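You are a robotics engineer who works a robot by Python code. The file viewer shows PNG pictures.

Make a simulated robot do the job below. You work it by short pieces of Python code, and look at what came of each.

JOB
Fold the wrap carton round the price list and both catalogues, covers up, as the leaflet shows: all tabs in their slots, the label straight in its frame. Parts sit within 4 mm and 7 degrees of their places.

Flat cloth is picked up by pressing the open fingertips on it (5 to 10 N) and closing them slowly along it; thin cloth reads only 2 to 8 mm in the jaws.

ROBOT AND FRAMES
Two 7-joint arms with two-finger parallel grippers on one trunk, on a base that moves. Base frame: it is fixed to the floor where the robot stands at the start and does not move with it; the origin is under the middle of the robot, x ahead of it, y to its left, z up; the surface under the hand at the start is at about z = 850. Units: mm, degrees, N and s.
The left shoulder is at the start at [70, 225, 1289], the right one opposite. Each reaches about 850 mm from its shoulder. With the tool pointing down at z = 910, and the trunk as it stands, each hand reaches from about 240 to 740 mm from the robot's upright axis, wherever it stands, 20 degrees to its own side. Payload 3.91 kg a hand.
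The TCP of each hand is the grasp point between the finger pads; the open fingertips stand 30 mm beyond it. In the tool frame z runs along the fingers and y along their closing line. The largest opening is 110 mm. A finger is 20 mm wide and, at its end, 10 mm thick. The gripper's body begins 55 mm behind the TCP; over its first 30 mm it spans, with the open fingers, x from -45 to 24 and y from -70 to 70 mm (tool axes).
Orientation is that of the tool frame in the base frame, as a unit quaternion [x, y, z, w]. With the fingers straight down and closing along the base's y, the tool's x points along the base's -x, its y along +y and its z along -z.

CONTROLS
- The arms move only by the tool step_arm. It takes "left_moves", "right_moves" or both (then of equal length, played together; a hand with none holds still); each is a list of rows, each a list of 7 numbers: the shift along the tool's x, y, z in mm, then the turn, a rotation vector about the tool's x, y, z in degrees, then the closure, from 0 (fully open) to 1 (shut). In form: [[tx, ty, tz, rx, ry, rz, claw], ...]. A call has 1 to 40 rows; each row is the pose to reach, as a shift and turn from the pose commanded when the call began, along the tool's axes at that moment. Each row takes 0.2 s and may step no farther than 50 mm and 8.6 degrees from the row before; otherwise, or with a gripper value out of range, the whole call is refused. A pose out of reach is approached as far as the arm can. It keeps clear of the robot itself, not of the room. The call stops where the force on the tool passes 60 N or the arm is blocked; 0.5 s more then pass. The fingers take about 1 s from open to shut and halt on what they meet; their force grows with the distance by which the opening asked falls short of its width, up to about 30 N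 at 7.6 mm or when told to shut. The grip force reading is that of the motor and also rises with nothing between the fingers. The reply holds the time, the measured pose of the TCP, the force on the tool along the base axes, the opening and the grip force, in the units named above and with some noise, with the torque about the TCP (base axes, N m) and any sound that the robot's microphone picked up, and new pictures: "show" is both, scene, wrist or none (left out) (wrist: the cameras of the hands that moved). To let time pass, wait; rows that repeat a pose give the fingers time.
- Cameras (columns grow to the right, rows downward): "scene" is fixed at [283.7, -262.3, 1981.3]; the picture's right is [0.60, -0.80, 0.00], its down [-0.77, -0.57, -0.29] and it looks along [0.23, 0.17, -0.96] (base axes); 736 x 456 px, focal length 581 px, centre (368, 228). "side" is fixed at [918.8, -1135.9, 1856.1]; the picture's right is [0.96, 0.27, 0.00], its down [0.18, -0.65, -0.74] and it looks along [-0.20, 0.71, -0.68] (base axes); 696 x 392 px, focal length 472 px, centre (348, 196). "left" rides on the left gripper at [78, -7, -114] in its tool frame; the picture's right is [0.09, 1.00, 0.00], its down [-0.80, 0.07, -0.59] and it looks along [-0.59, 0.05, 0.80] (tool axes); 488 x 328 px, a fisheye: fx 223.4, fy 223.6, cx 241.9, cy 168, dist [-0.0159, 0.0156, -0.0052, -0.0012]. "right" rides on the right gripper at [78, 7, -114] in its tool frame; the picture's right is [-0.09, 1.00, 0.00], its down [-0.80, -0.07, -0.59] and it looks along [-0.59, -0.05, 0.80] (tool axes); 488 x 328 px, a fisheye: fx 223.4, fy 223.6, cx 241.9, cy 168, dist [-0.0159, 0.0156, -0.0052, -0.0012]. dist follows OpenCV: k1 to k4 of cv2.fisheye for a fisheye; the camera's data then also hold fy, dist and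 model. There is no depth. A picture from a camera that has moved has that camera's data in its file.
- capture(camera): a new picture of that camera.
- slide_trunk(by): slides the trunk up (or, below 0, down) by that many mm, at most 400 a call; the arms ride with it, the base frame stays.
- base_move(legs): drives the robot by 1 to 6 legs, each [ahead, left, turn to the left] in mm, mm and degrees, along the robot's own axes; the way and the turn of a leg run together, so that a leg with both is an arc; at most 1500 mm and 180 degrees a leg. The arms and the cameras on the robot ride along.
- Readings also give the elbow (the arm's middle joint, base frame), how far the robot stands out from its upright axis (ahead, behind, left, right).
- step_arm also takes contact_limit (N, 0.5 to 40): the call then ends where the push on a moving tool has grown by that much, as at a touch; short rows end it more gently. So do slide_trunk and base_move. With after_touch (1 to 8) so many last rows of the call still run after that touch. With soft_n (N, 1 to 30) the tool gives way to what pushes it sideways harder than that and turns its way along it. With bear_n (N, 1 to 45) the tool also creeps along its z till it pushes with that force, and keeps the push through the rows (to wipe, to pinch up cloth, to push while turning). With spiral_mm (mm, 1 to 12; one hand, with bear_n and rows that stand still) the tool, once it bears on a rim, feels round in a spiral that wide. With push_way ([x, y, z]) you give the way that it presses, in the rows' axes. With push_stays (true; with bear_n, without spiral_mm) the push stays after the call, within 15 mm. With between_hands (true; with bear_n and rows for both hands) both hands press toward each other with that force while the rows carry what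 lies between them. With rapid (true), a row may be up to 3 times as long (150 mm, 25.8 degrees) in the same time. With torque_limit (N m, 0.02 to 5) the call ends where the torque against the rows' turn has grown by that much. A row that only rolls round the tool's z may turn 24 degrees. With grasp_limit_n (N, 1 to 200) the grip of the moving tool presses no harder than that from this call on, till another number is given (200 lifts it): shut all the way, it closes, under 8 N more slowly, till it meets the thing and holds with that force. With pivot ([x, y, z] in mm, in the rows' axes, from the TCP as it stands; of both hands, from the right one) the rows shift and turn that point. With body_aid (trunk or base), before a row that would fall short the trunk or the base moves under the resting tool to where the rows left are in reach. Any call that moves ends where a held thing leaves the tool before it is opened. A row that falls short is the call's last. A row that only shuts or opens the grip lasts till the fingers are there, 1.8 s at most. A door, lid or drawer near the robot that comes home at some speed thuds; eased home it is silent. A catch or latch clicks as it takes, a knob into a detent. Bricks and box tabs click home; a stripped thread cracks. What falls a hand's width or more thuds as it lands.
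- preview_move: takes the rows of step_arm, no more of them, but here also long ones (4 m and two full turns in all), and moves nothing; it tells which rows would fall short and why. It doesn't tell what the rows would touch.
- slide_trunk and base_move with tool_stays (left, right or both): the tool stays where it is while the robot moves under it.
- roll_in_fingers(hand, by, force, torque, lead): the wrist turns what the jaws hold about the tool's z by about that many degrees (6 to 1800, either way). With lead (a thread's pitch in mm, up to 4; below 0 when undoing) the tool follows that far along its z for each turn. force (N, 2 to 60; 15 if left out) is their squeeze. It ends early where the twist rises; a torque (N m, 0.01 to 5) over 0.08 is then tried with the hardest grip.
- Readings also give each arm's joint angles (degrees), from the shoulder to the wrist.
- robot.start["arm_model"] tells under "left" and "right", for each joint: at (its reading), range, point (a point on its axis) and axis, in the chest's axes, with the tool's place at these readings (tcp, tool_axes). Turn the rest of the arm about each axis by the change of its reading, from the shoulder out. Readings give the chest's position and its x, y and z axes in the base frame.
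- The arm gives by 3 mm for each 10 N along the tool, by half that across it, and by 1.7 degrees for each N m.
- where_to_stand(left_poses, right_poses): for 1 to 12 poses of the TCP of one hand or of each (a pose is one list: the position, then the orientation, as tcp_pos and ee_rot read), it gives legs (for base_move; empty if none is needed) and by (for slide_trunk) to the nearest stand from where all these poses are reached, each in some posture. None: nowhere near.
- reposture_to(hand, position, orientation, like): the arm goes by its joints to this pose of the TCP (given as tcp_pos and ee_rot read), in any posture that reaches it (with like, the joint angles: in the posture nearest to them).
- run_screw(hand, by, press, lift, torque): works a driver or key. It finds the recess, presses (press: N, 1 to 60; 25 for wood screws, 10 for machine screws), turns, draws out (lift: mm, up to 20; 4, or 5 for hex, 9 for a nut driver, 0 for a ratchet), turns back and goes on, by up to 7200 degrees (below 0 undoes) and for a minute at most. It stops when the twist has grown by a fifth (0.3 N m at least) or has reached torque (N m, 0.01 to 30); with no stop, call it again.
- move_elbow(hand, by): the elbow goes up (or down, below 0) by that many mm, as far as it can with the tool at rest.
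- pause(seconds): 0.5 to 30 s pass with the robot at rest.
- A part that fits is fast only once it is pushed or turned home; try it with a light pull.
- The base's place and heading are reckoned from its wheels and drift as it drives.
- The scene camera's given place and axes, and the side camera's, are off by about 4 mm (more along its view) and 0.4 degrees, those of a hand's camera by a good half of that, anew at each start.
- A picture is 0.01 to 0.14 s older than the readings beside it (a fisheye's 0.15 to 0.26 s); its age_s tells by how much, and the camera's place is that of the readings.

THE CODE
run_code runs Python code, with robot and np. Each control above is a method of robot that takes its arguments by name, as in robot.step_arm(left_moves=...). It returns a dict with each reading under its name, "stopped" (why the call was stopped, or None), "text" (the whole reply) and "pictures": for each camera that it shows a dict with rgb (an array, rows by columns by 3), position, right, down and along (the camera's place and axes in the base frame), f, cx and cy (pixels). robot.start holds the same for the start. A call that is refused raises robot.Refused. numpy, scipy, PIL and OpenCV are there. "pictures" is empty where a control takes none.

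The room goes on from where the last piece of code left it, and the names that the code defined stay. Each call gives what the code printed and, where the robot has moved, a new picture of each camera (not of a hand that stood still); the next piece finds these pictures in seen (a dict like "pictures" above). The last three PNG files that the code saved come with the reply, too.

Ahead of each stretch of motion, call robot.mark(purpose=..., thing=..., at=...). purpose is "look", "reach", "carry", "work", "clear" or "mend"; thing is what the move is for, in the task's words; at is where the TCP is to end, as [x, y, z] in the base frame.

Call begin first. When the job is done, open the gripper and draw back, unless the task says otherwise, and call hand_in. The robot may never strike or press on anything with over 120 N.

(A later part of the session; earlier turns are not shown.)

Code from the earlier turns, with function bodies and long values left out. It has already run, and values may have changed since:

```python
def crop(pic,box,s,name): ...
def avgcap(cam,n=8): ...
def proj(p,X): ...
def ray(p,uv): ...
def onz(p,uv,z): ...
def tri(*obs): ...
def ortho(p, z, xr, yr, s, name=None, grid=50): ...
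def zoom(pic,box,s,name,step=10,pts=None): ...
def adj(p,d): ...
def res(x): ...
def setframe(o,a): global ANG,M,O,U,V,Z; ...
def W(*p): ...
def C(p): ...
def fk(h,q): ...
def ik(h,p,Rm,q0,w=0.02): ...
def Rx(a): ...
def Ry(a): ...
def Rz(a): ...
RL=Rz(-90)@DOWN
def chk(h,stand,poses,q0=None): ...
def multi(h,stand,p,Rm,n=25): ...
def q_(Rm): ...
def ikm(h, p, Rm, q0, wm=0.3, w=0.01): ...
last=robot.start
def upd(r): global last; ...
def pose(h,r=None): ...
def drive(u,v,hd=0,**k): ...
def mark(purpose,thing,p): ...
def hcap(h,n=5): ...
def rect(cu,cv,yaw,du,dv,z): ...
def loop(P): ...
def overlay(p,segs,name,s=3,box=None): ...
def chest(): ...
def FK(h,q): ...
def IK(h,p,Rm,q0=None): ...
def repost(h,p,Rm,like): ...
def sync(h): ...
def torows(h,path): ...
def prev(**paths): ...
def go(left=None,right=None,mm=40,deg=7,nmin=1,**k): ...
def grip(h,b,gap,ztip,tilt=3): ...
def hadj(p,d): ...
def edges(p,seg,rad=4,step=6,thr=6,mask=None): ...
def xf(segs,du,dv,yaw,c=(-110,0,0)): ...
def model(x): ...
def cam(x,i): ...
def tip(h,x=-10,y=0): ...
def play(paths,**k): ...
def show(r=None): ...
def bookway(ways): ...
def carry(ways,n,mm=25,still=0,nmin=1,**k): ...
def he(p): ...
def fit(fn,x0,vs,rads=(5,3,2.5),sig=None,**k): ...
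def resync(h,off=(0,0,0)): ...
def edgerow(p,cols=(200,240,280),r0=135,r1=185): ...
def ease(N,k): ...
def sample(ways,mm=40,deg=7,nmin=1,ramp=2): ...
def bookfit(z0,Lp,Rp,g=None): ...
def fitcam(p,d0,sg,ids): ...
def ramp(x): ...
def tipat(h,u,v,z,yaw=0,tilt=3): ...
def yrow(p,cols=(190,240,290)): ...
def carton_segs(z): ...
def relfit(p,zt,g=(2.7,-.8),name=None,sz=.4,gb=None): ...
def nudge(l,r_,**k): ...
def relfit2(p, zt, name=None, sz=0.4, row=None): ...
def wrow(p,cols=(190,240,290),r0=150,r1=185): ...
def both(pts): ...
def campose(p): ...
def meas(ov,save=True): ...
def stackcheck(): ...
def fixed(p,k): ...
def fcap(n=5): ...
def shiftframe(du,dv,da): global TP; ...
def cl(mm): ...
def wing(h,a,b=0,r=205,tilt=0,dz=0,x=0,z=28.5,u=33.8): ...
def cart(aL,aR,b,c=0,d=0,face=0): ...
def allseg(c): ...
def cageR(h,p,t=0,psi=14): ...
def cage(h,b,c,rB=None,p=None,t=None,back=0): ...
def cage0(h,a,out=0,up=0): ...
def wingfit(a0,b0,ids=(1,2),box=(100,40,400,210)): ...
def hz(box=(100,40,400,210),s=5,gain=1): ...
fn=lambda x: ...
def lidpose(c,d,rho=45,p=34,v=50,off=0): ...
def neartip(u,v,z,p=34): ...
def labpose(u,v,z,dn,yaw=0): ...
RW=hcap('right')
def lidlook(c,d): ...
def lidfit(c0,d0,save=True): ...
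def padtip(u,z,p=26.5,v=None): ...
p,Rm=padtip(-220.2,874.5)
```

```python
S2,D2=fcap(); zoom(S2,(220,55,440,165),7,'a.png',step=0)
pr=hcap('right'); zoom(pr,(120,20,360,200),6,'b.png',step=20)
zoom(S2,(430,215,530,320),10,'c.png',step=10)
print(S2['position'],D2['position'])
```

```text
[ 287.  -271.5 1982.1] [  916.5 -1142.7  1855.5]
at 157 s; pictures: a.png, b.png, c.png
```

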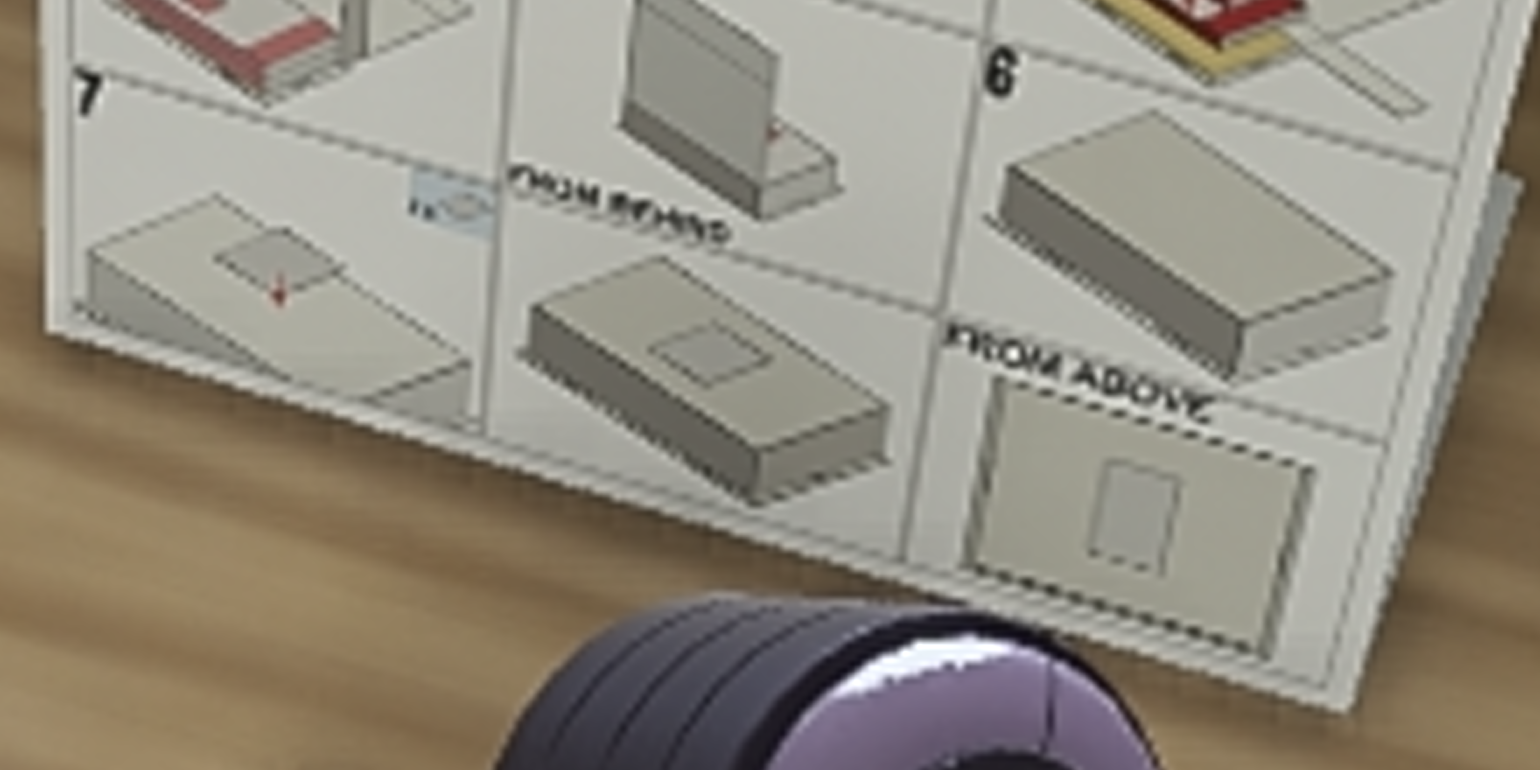

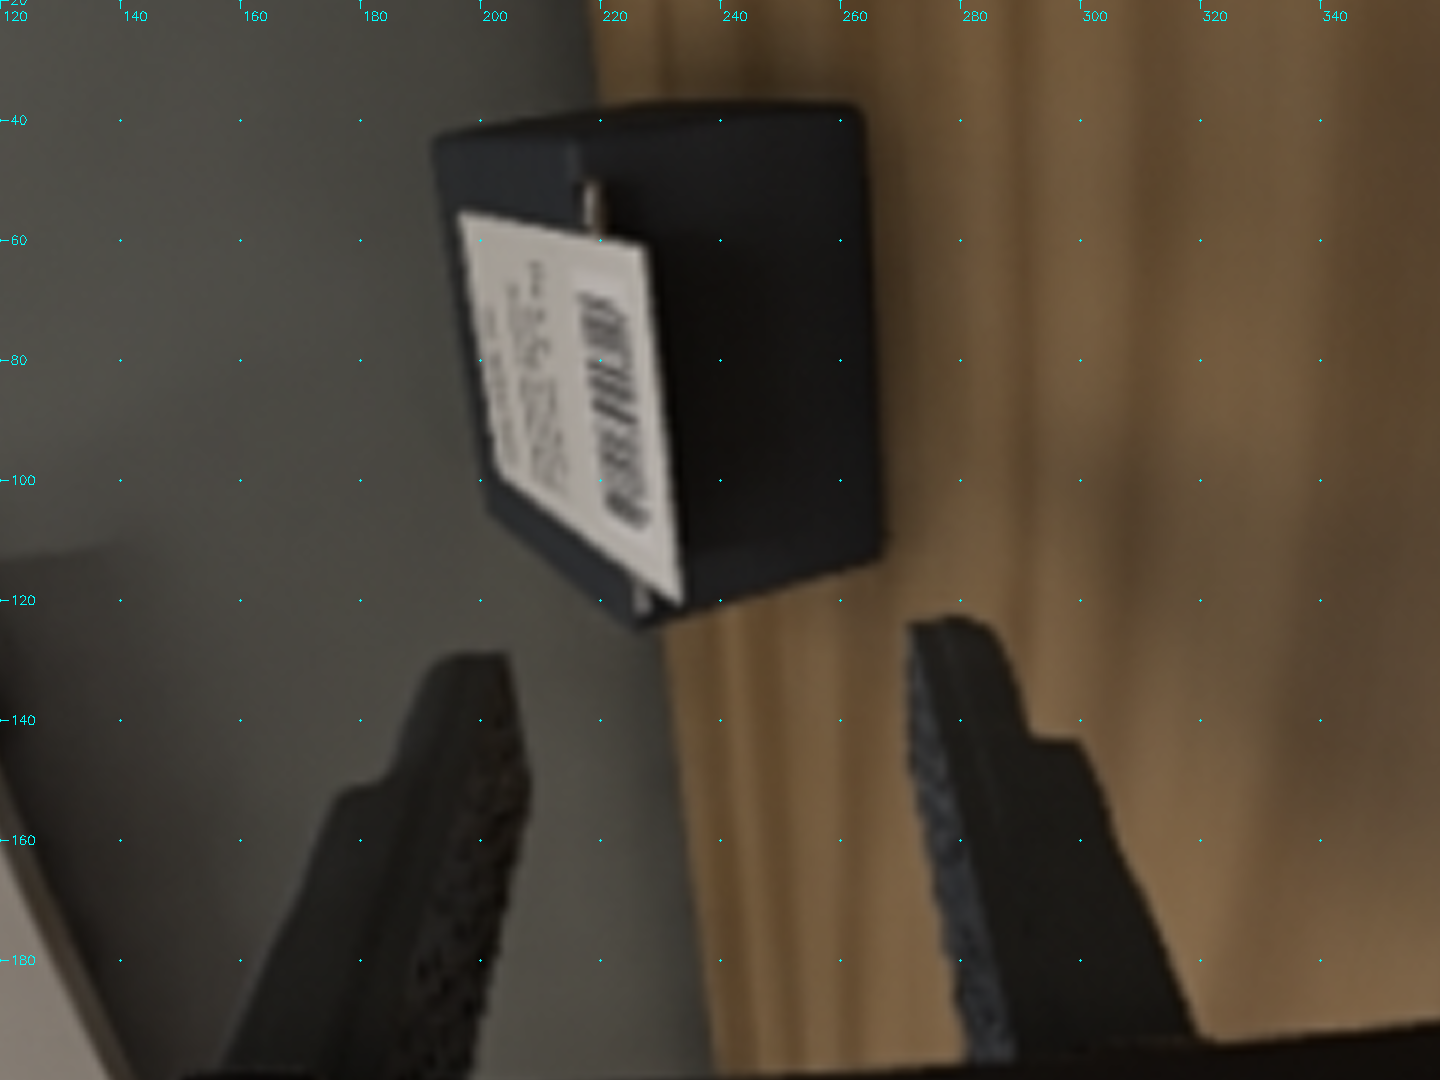

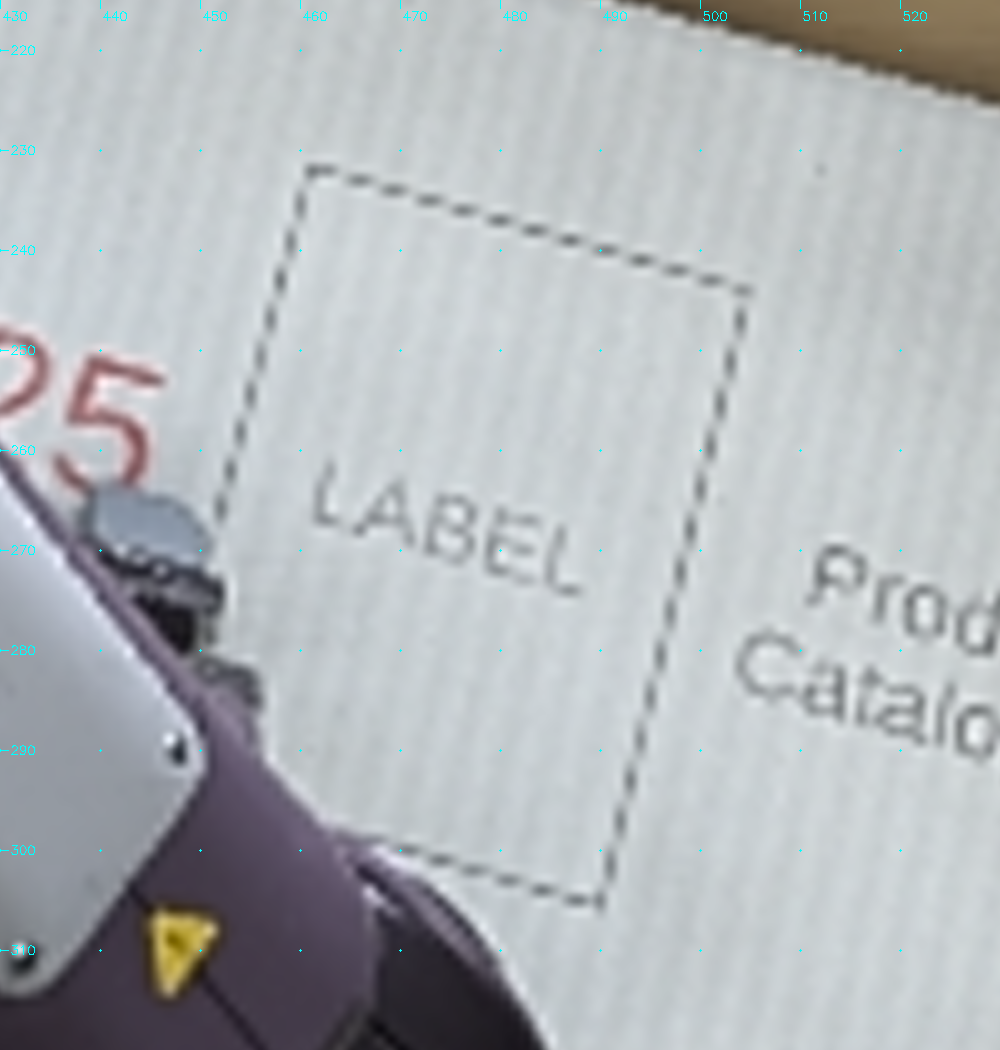

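```python
for uv in [(460.8,231.8),(504.8,244.2),(490,305.5)]: print(C(onz(S2,uv,921.5)))
pl=he(hcap('left'))
for uv in [(60+789/4,686/4),(60+1194/4,579/4)]: print('hand',C(onz(pl,uv,922)))
print('cams',C(S2['position']),C(D2['position']))
def pin(u,v,z,tilt=0,pitch=0):
    Rm=Ry(-pitch)@Rx(-tilt)@RL; return np.array([u,v,z])-Rm@[0,0,30],Rm
Lp=[padtip(-228,882),padtip(-226,935),pin(-62,95,1000),pin(-57,0,950),pin(-57,0,921),pin(-110,0,921)]
Rp=[labpose(110,-251,950,16),labpose(160,-251,929,6),labpose(196,-251,924.5,5),labpose(170,-251,975,8),labpose(-20,-120,985,9),labpose(-152,0,937,8)]
prev(left=Lp); prev(right=Rp)
print(last['left_elbow'] if 'left_elbow' in last else [k for k in last])
```

```text
[-49.6  42.1 921.5]
[-49.5 -43.5 921.5]
[-171.2  -43.2  921.5]
hand [-169.1   40.1  922. ]
hand [-44.8  40.8 922. ]
cams [-402.9  120.5 1982.1] [-117.6 -915.8 1855.5]
every row is in reach
every row is in reach
[454.4, -97.5, 1367.6]
at 157 s; pictures: scene, side
```

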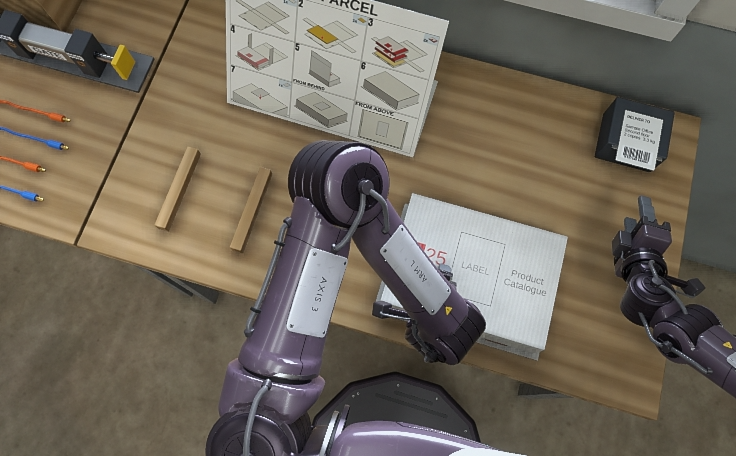

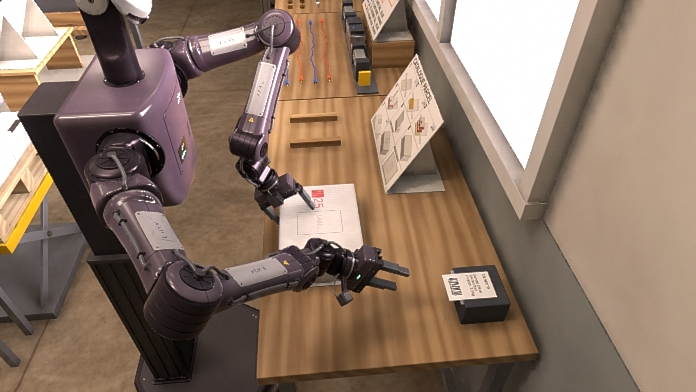

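```python
mark('reach','label',labpose(160,-251,928,6)[0])
go(left=[padtip(-228,882),padtip(-228,935),pin(-62,100,1000)+(1.0,)],
   right=[labpose(73,-251,970.5,27.3),labpose(91,-251,961,23),labpose(160,-251,928,6)+(cl(36),)],mm=30,deg=6); show()
pr2=he(hcap('right')); pl2=he(hcap('left')); S2,D2=fcap()
lab=loop(rect(237.7,-251.1,0,115.4,77.2,924.5))
overlay(pr2,lab,'a.png',6,(140,30,340,200))
cm=cart(90,90,90,90,90,face=-1)
overlay(pl2,cm['lid']+loop(rect(-110.4,-.6,0,122,85.5,921.5)),'b.png',4,(60,0,440,210))
zoom(S2,(360,180,580,370),6,'c.png',step=0)
```

```text
t 159.4 stopped None
left p [ -62.5   99.5 1030.1] err [-0.5 -0.5  0.1] [-0.1 -0.2 -0.4] F [ 0.7 -0.6  0.1] T [-0.01 -0.01 -0.01] gap 0.1 23.0 q [ 119.   20. -128.  101.  -58.   22.   77.]
right p [ 131.5 -251.3  928.5] err [ 1.3 -0.3 -2.6] [0.3 0.2 0.3] F [0.5 0.8 0.3] T [ 0.   -0.02 -0.02] gap 35.0 0.1 q [  67.   40. -126.   74.   49.  -38.   -1.]
  | chest position: [199.7, -430.1, 1291.8]
at 159 s; pictures: scene, right, left, side, a.png, b.png, c.png
```

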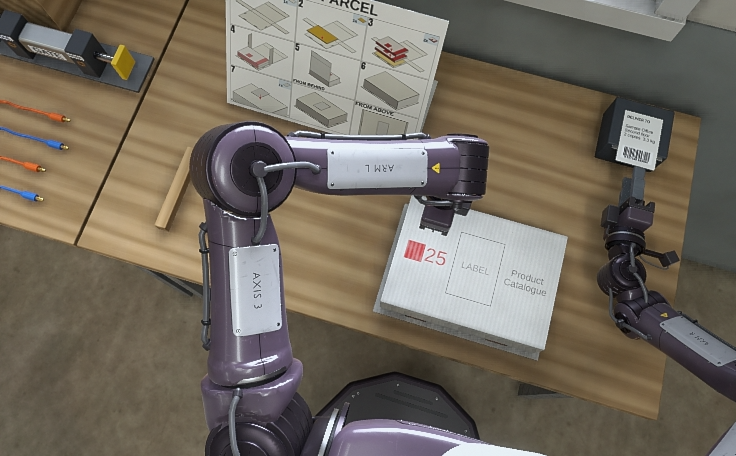

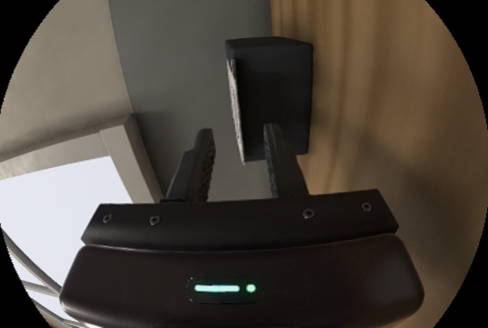

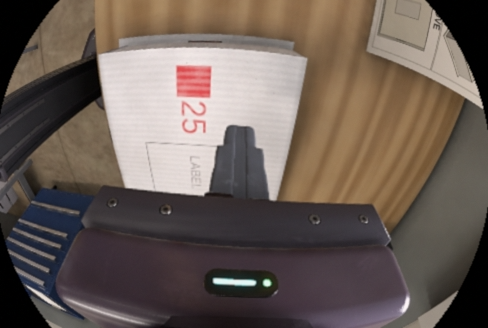

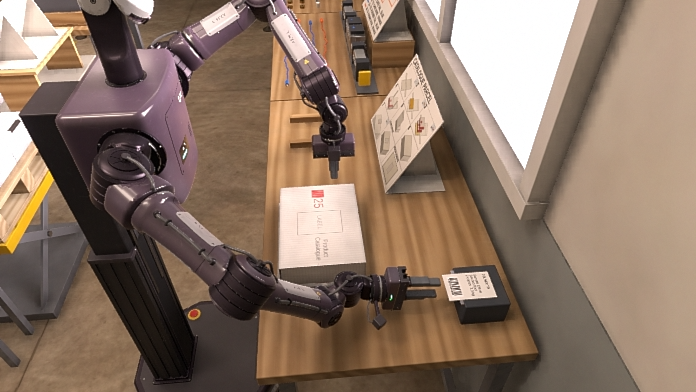

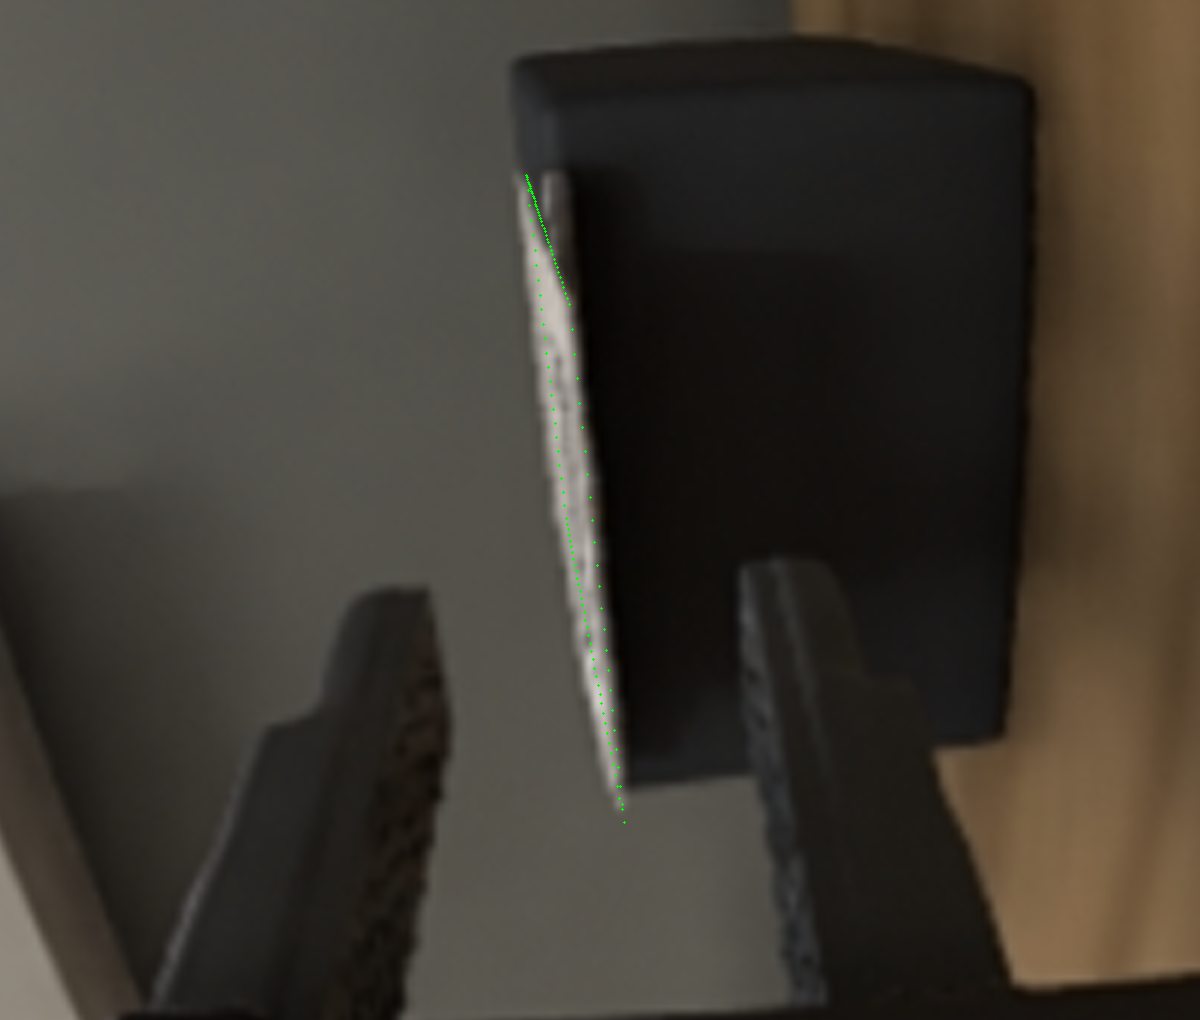

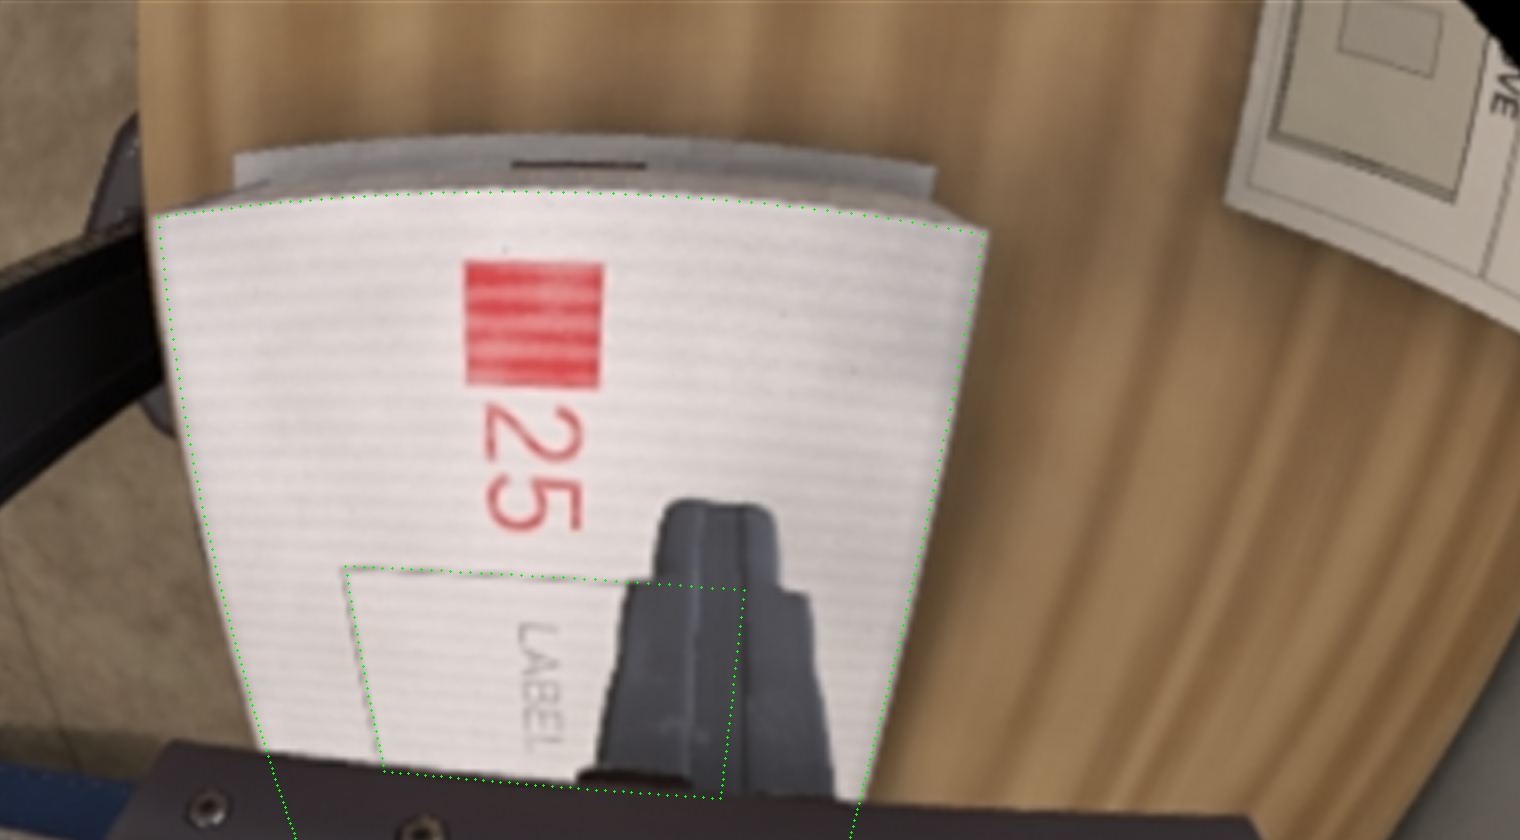

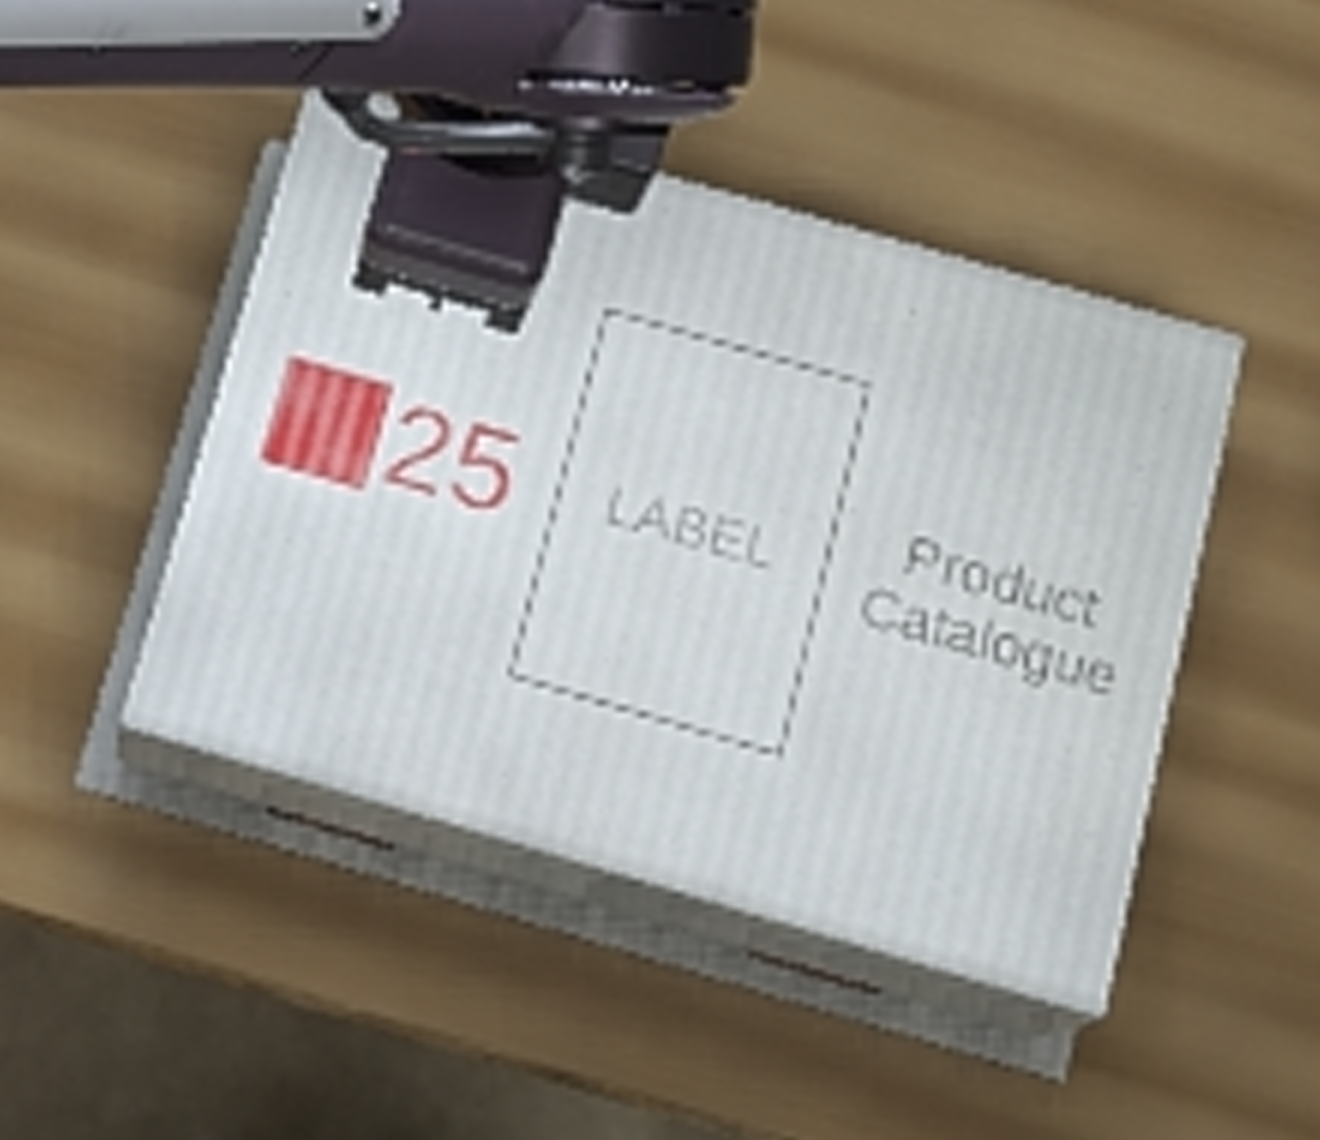

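```python
print('elbow',C(np.array(last['right_elbow'])))
RWc=RW if 'adj' in RW else RW
prc=he(pr)
fn=lambda x:loop(rect(x[0],x[1],x[2],x[3],x[4],x[5]))
x,e,n=fit(fn,[237.7,-251.1,0,115.4,77.2,924.5],[(prc,[0,1,2,3]),(pr2,[0,1,3]),(S2,[0,1,2,3]),(D2,[0,1,2,3])],rads=(2,1.5),step=3,sig=[3,3,2,3,3,3]); print(x,e,n)
x2,e,n=fit(fn,x,[(prc,[0,1,2,3]),(pr2,[0,1,3])],rads=(2,1.5),step=3,sig=[3,3,2,.5,.5,3]); print(x2,e,n)
prev(right=[labpose(180,-251,927,3),labpose(196,-251,926.5,1.5),labpose(185,-251,950,1.5),labpose(150,-251,975,3),labpose(-20,-120,985,6),labpose(-152,0,937,7)])
zoom(D2,(270,240,520,340),6,'a.png',step=0); zoom(D2,(295,100,375,190),10,'b.png',step=10)
```

```text
elbow [-257.3 -400.  1185.7]
[ 237.6 -251.3   -0.2  115.4   77.4  925.9] 0.1202562218730836 374
[ 242.5 -250.9   -0.3  122.6   78.3  925.5] 0.08602924184212363 180
every row is in reach
at 159 s; pictures: scene, side, a.png, b.png
```

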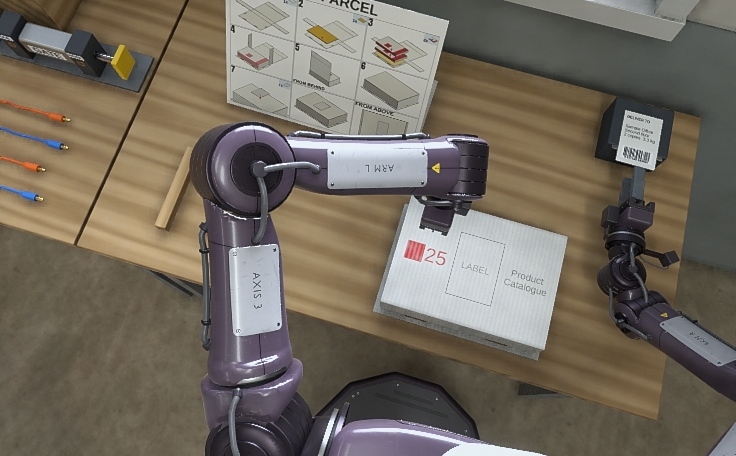

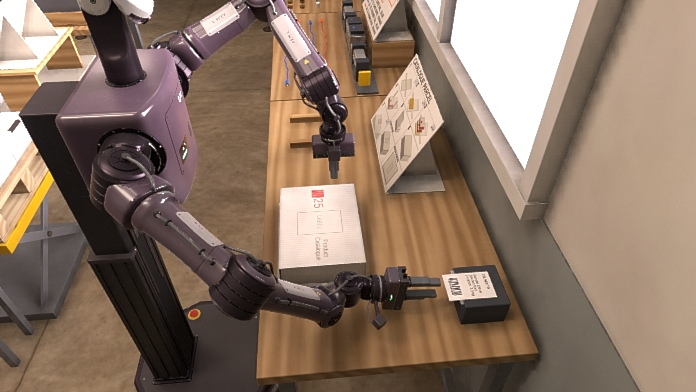

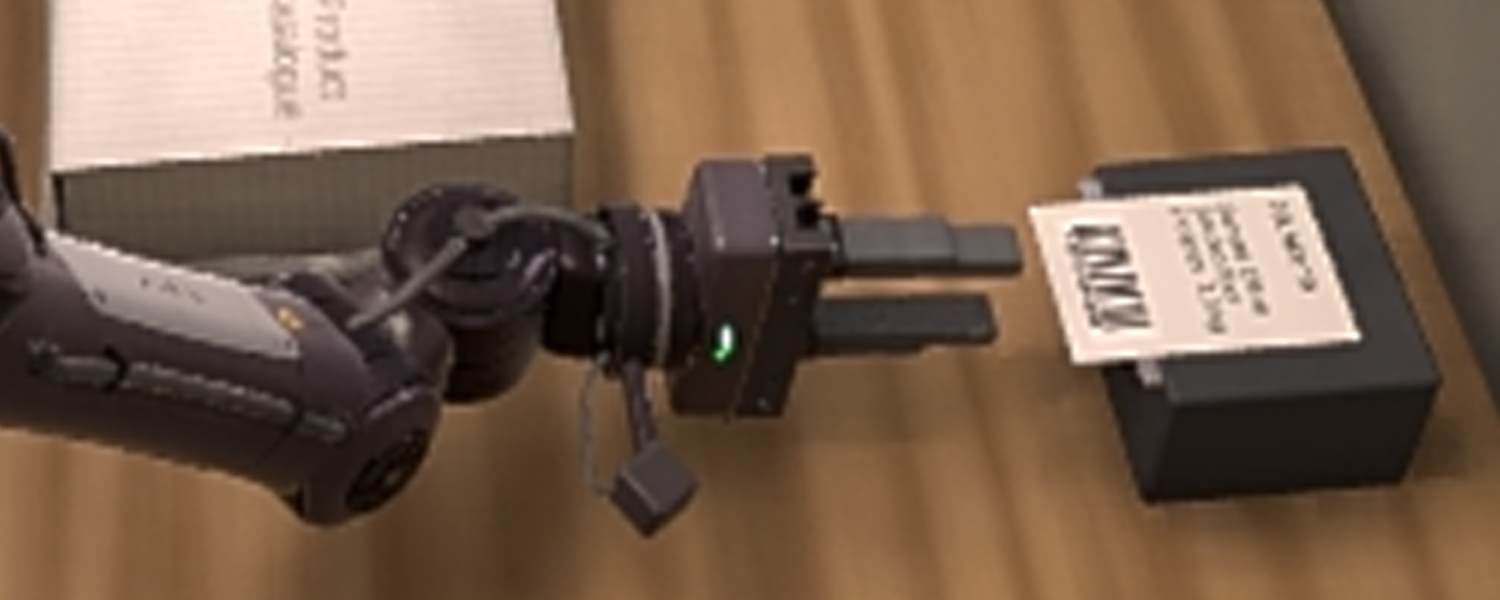

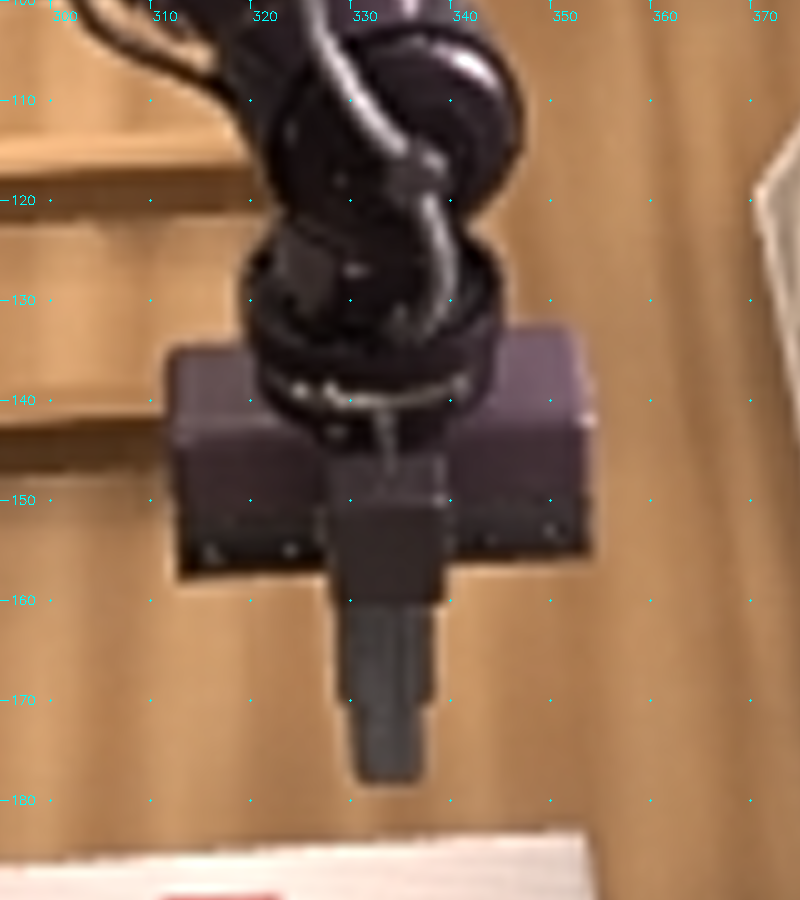

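```python
g=labpose(195.5,-251,927.2,2)
mark('reach','label',g[0])
go(right=[g+(cl(22),)],mm=10,deg=2,contact_limit=8); show()
P,Rm=pose('right'); print('tip',P+Rm@[0,0,30])
pr3=he(hcap('right')); LABx=x.copy()
overlay(pr3,fn(LABx),'a.png',6,(140,30,340,200))
S2,D2=fcap(); zoom(D2,(340,240,520,340),8,'b.png',step=0)
```

```text
t 161.7 stopped None
left p [ -62.8   99.5 1030.3] err [-0.8 -0.5  0.3] [-0.1 -0.2 -0.4] F [-0.1  0.7  0. ] T [-0.02  0.01  0.02] gap 0.1 23.2 q [ 119.   20. -128.  101.  -58.   22.   78.]
right p [ 164.8 -249.7  926.6] err [-0.7  1.3 -1.6] [0.3 0.3 0.3] F [-0.1  0.9 -0.2] T [ 0.03 -0.01 -0.03] gap 22.7 0.0 q [  64.   34. -123.   61.   49.  -34.    3.]
  | chest position: [199.6, -430.0, 1291.8]
tip [ 194.8 -249.5  925.4]
at 162 s; pictures: scene, right, side, a.png, b.png
```

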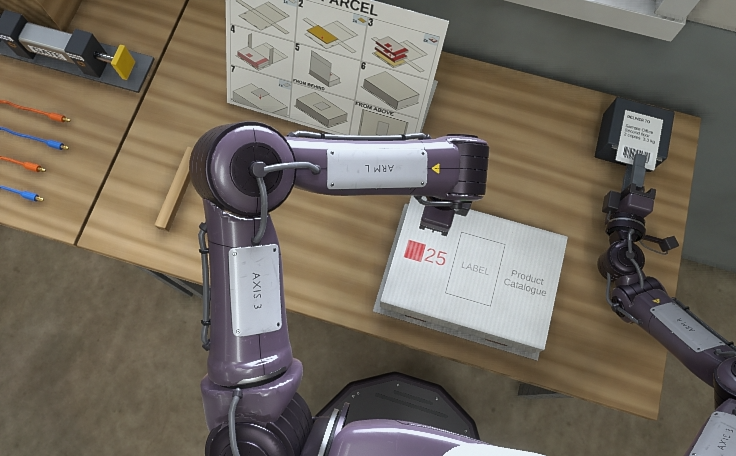

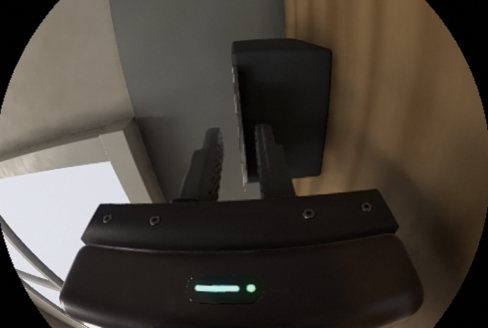

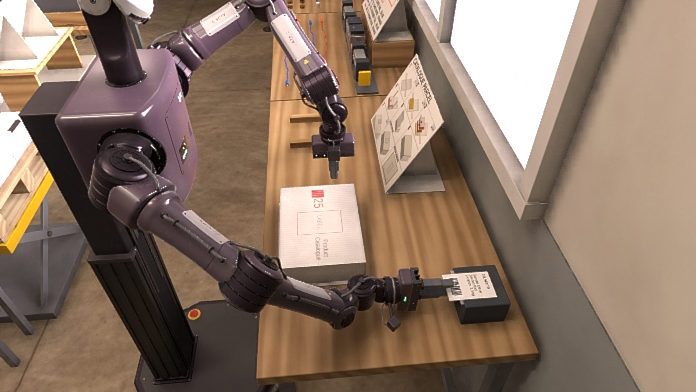

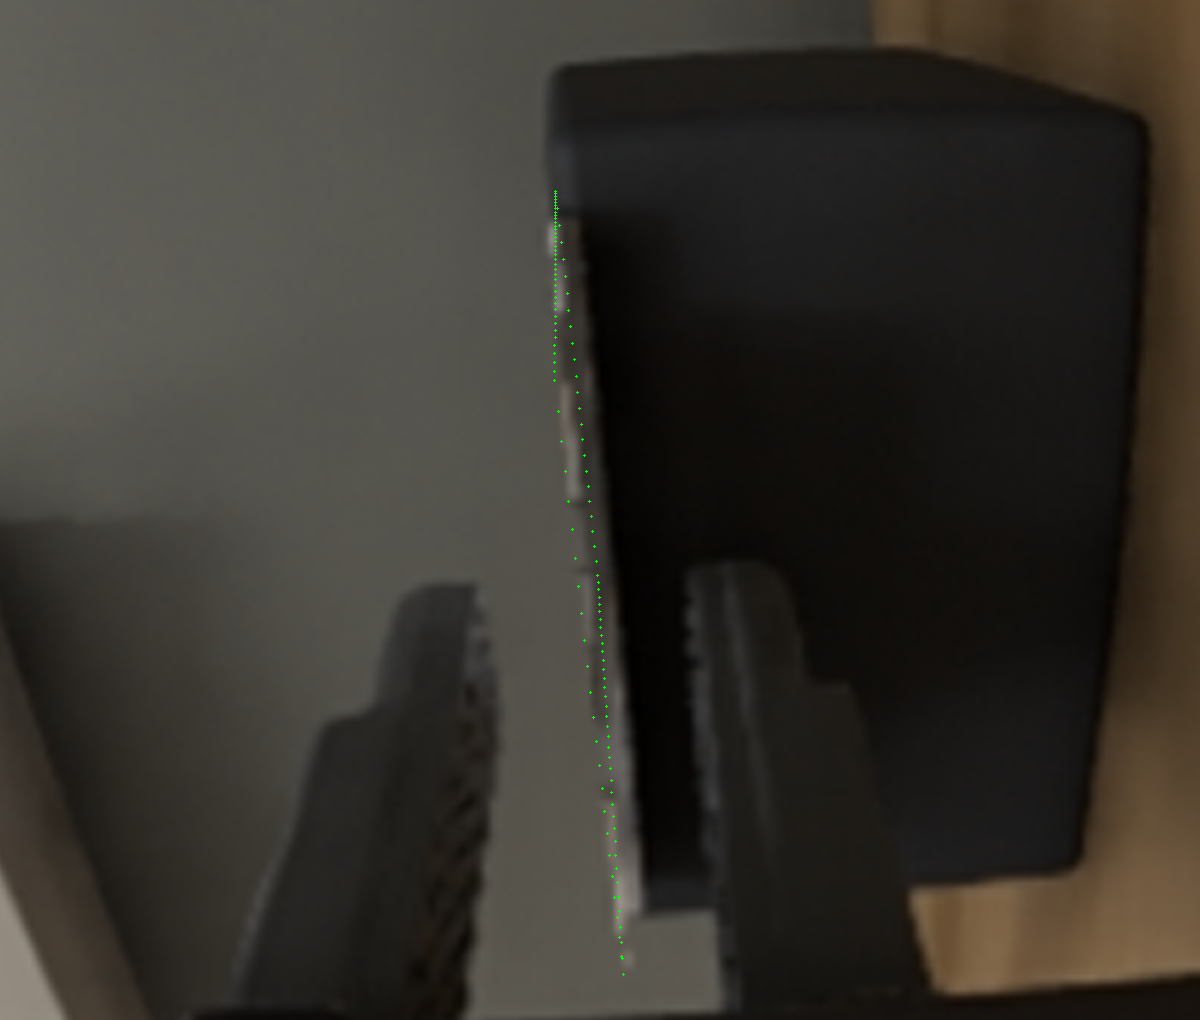

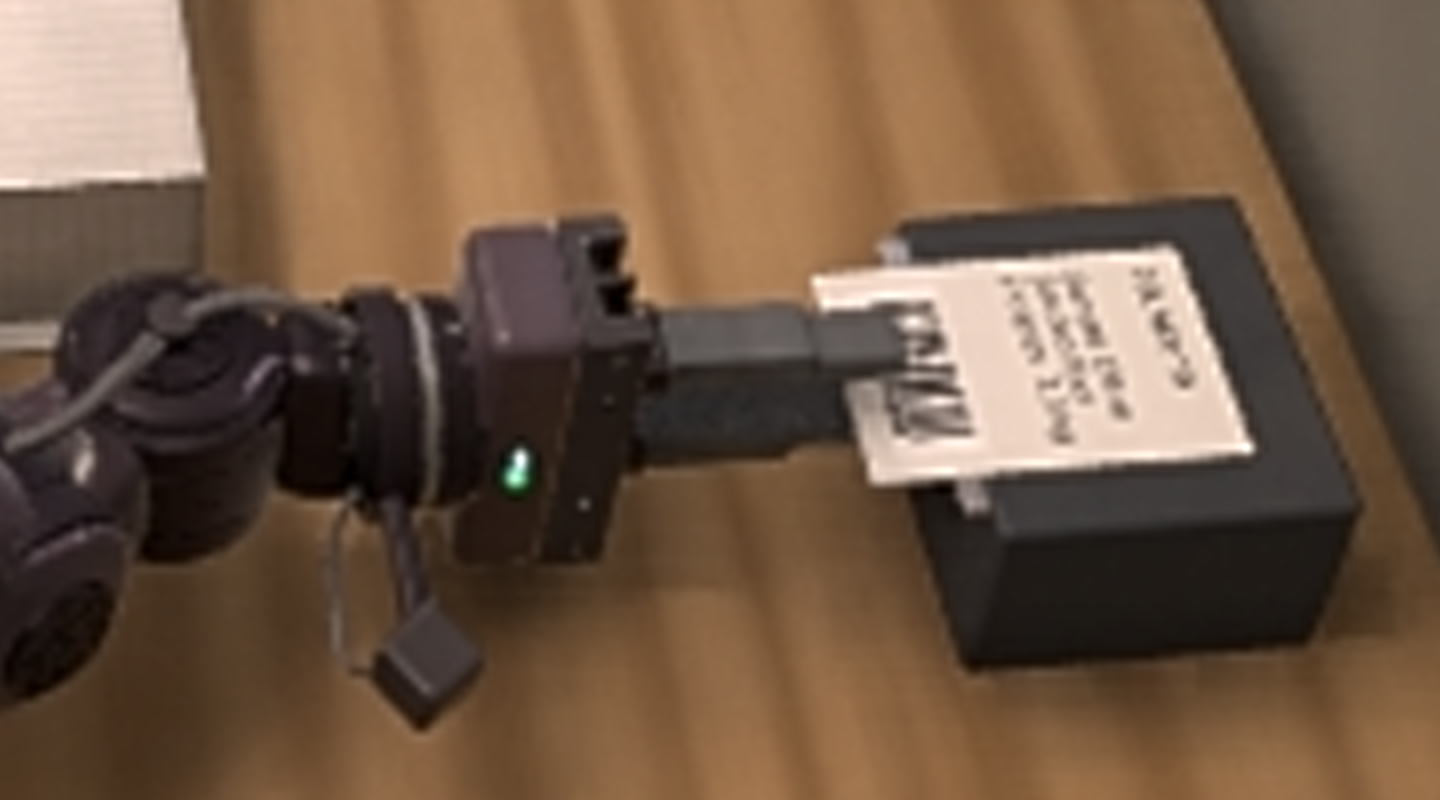

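```python
mark('reach','label',g[0])
play({'right':[g+(1.0,)]},grasp_limit_n=15); show()
P,Rm=pose('right'); print('tip',P+Rm@[0,0,30]); GP=(P.copy(),Rm.copy())
pr3=he(hcap('right')); overlay(pr3,fn(LABx),'a.png',6,(140,30,340,200))
S2,D2=fcap(); zoom(D2,(340,240,520,340),8,'b.png',step=0)
print(fit(fn,LABx,[(S2,[0,1,2,3]),(D2,[0,1,2,3])],rads=(2,1.5),step=3,sig=[3,3,2,3,3,3]))
```

```text
t 163.0 stopped None
left p [ -62.9   99.7 1030.4] err [-0.9 -0.3  0.4] [-0.1 -0.2 -0.4] F [-0.7  0.6 -0.2] T [-0.02  0.04  0.  ] gap 0.1 23.4 q [ 119.   20. -128.  101.  -58.   22.   77.]
right p [ 167.4 -250.1  927.8] err [ 1.9  0.9 -0.4] [ 0.1 -0.2  0.3] F [-0.4 -0.5  1.1] T [-0.04 -0.1  -0.04] gap 0.4 4.4 q [  63.   33. -123.   60.   50.  -34.    3.]
  | chest position: [199.2, -430.0, 1291.8]
tip [ 197.4 -250.   926.8]
(array([ 237.6, -251.4,   -0.3,  114.7,   76.7,  926.6]), 0.09738889639112144, 247)
at 163 s; pictures: scene, right, side, a.png, b.png
```

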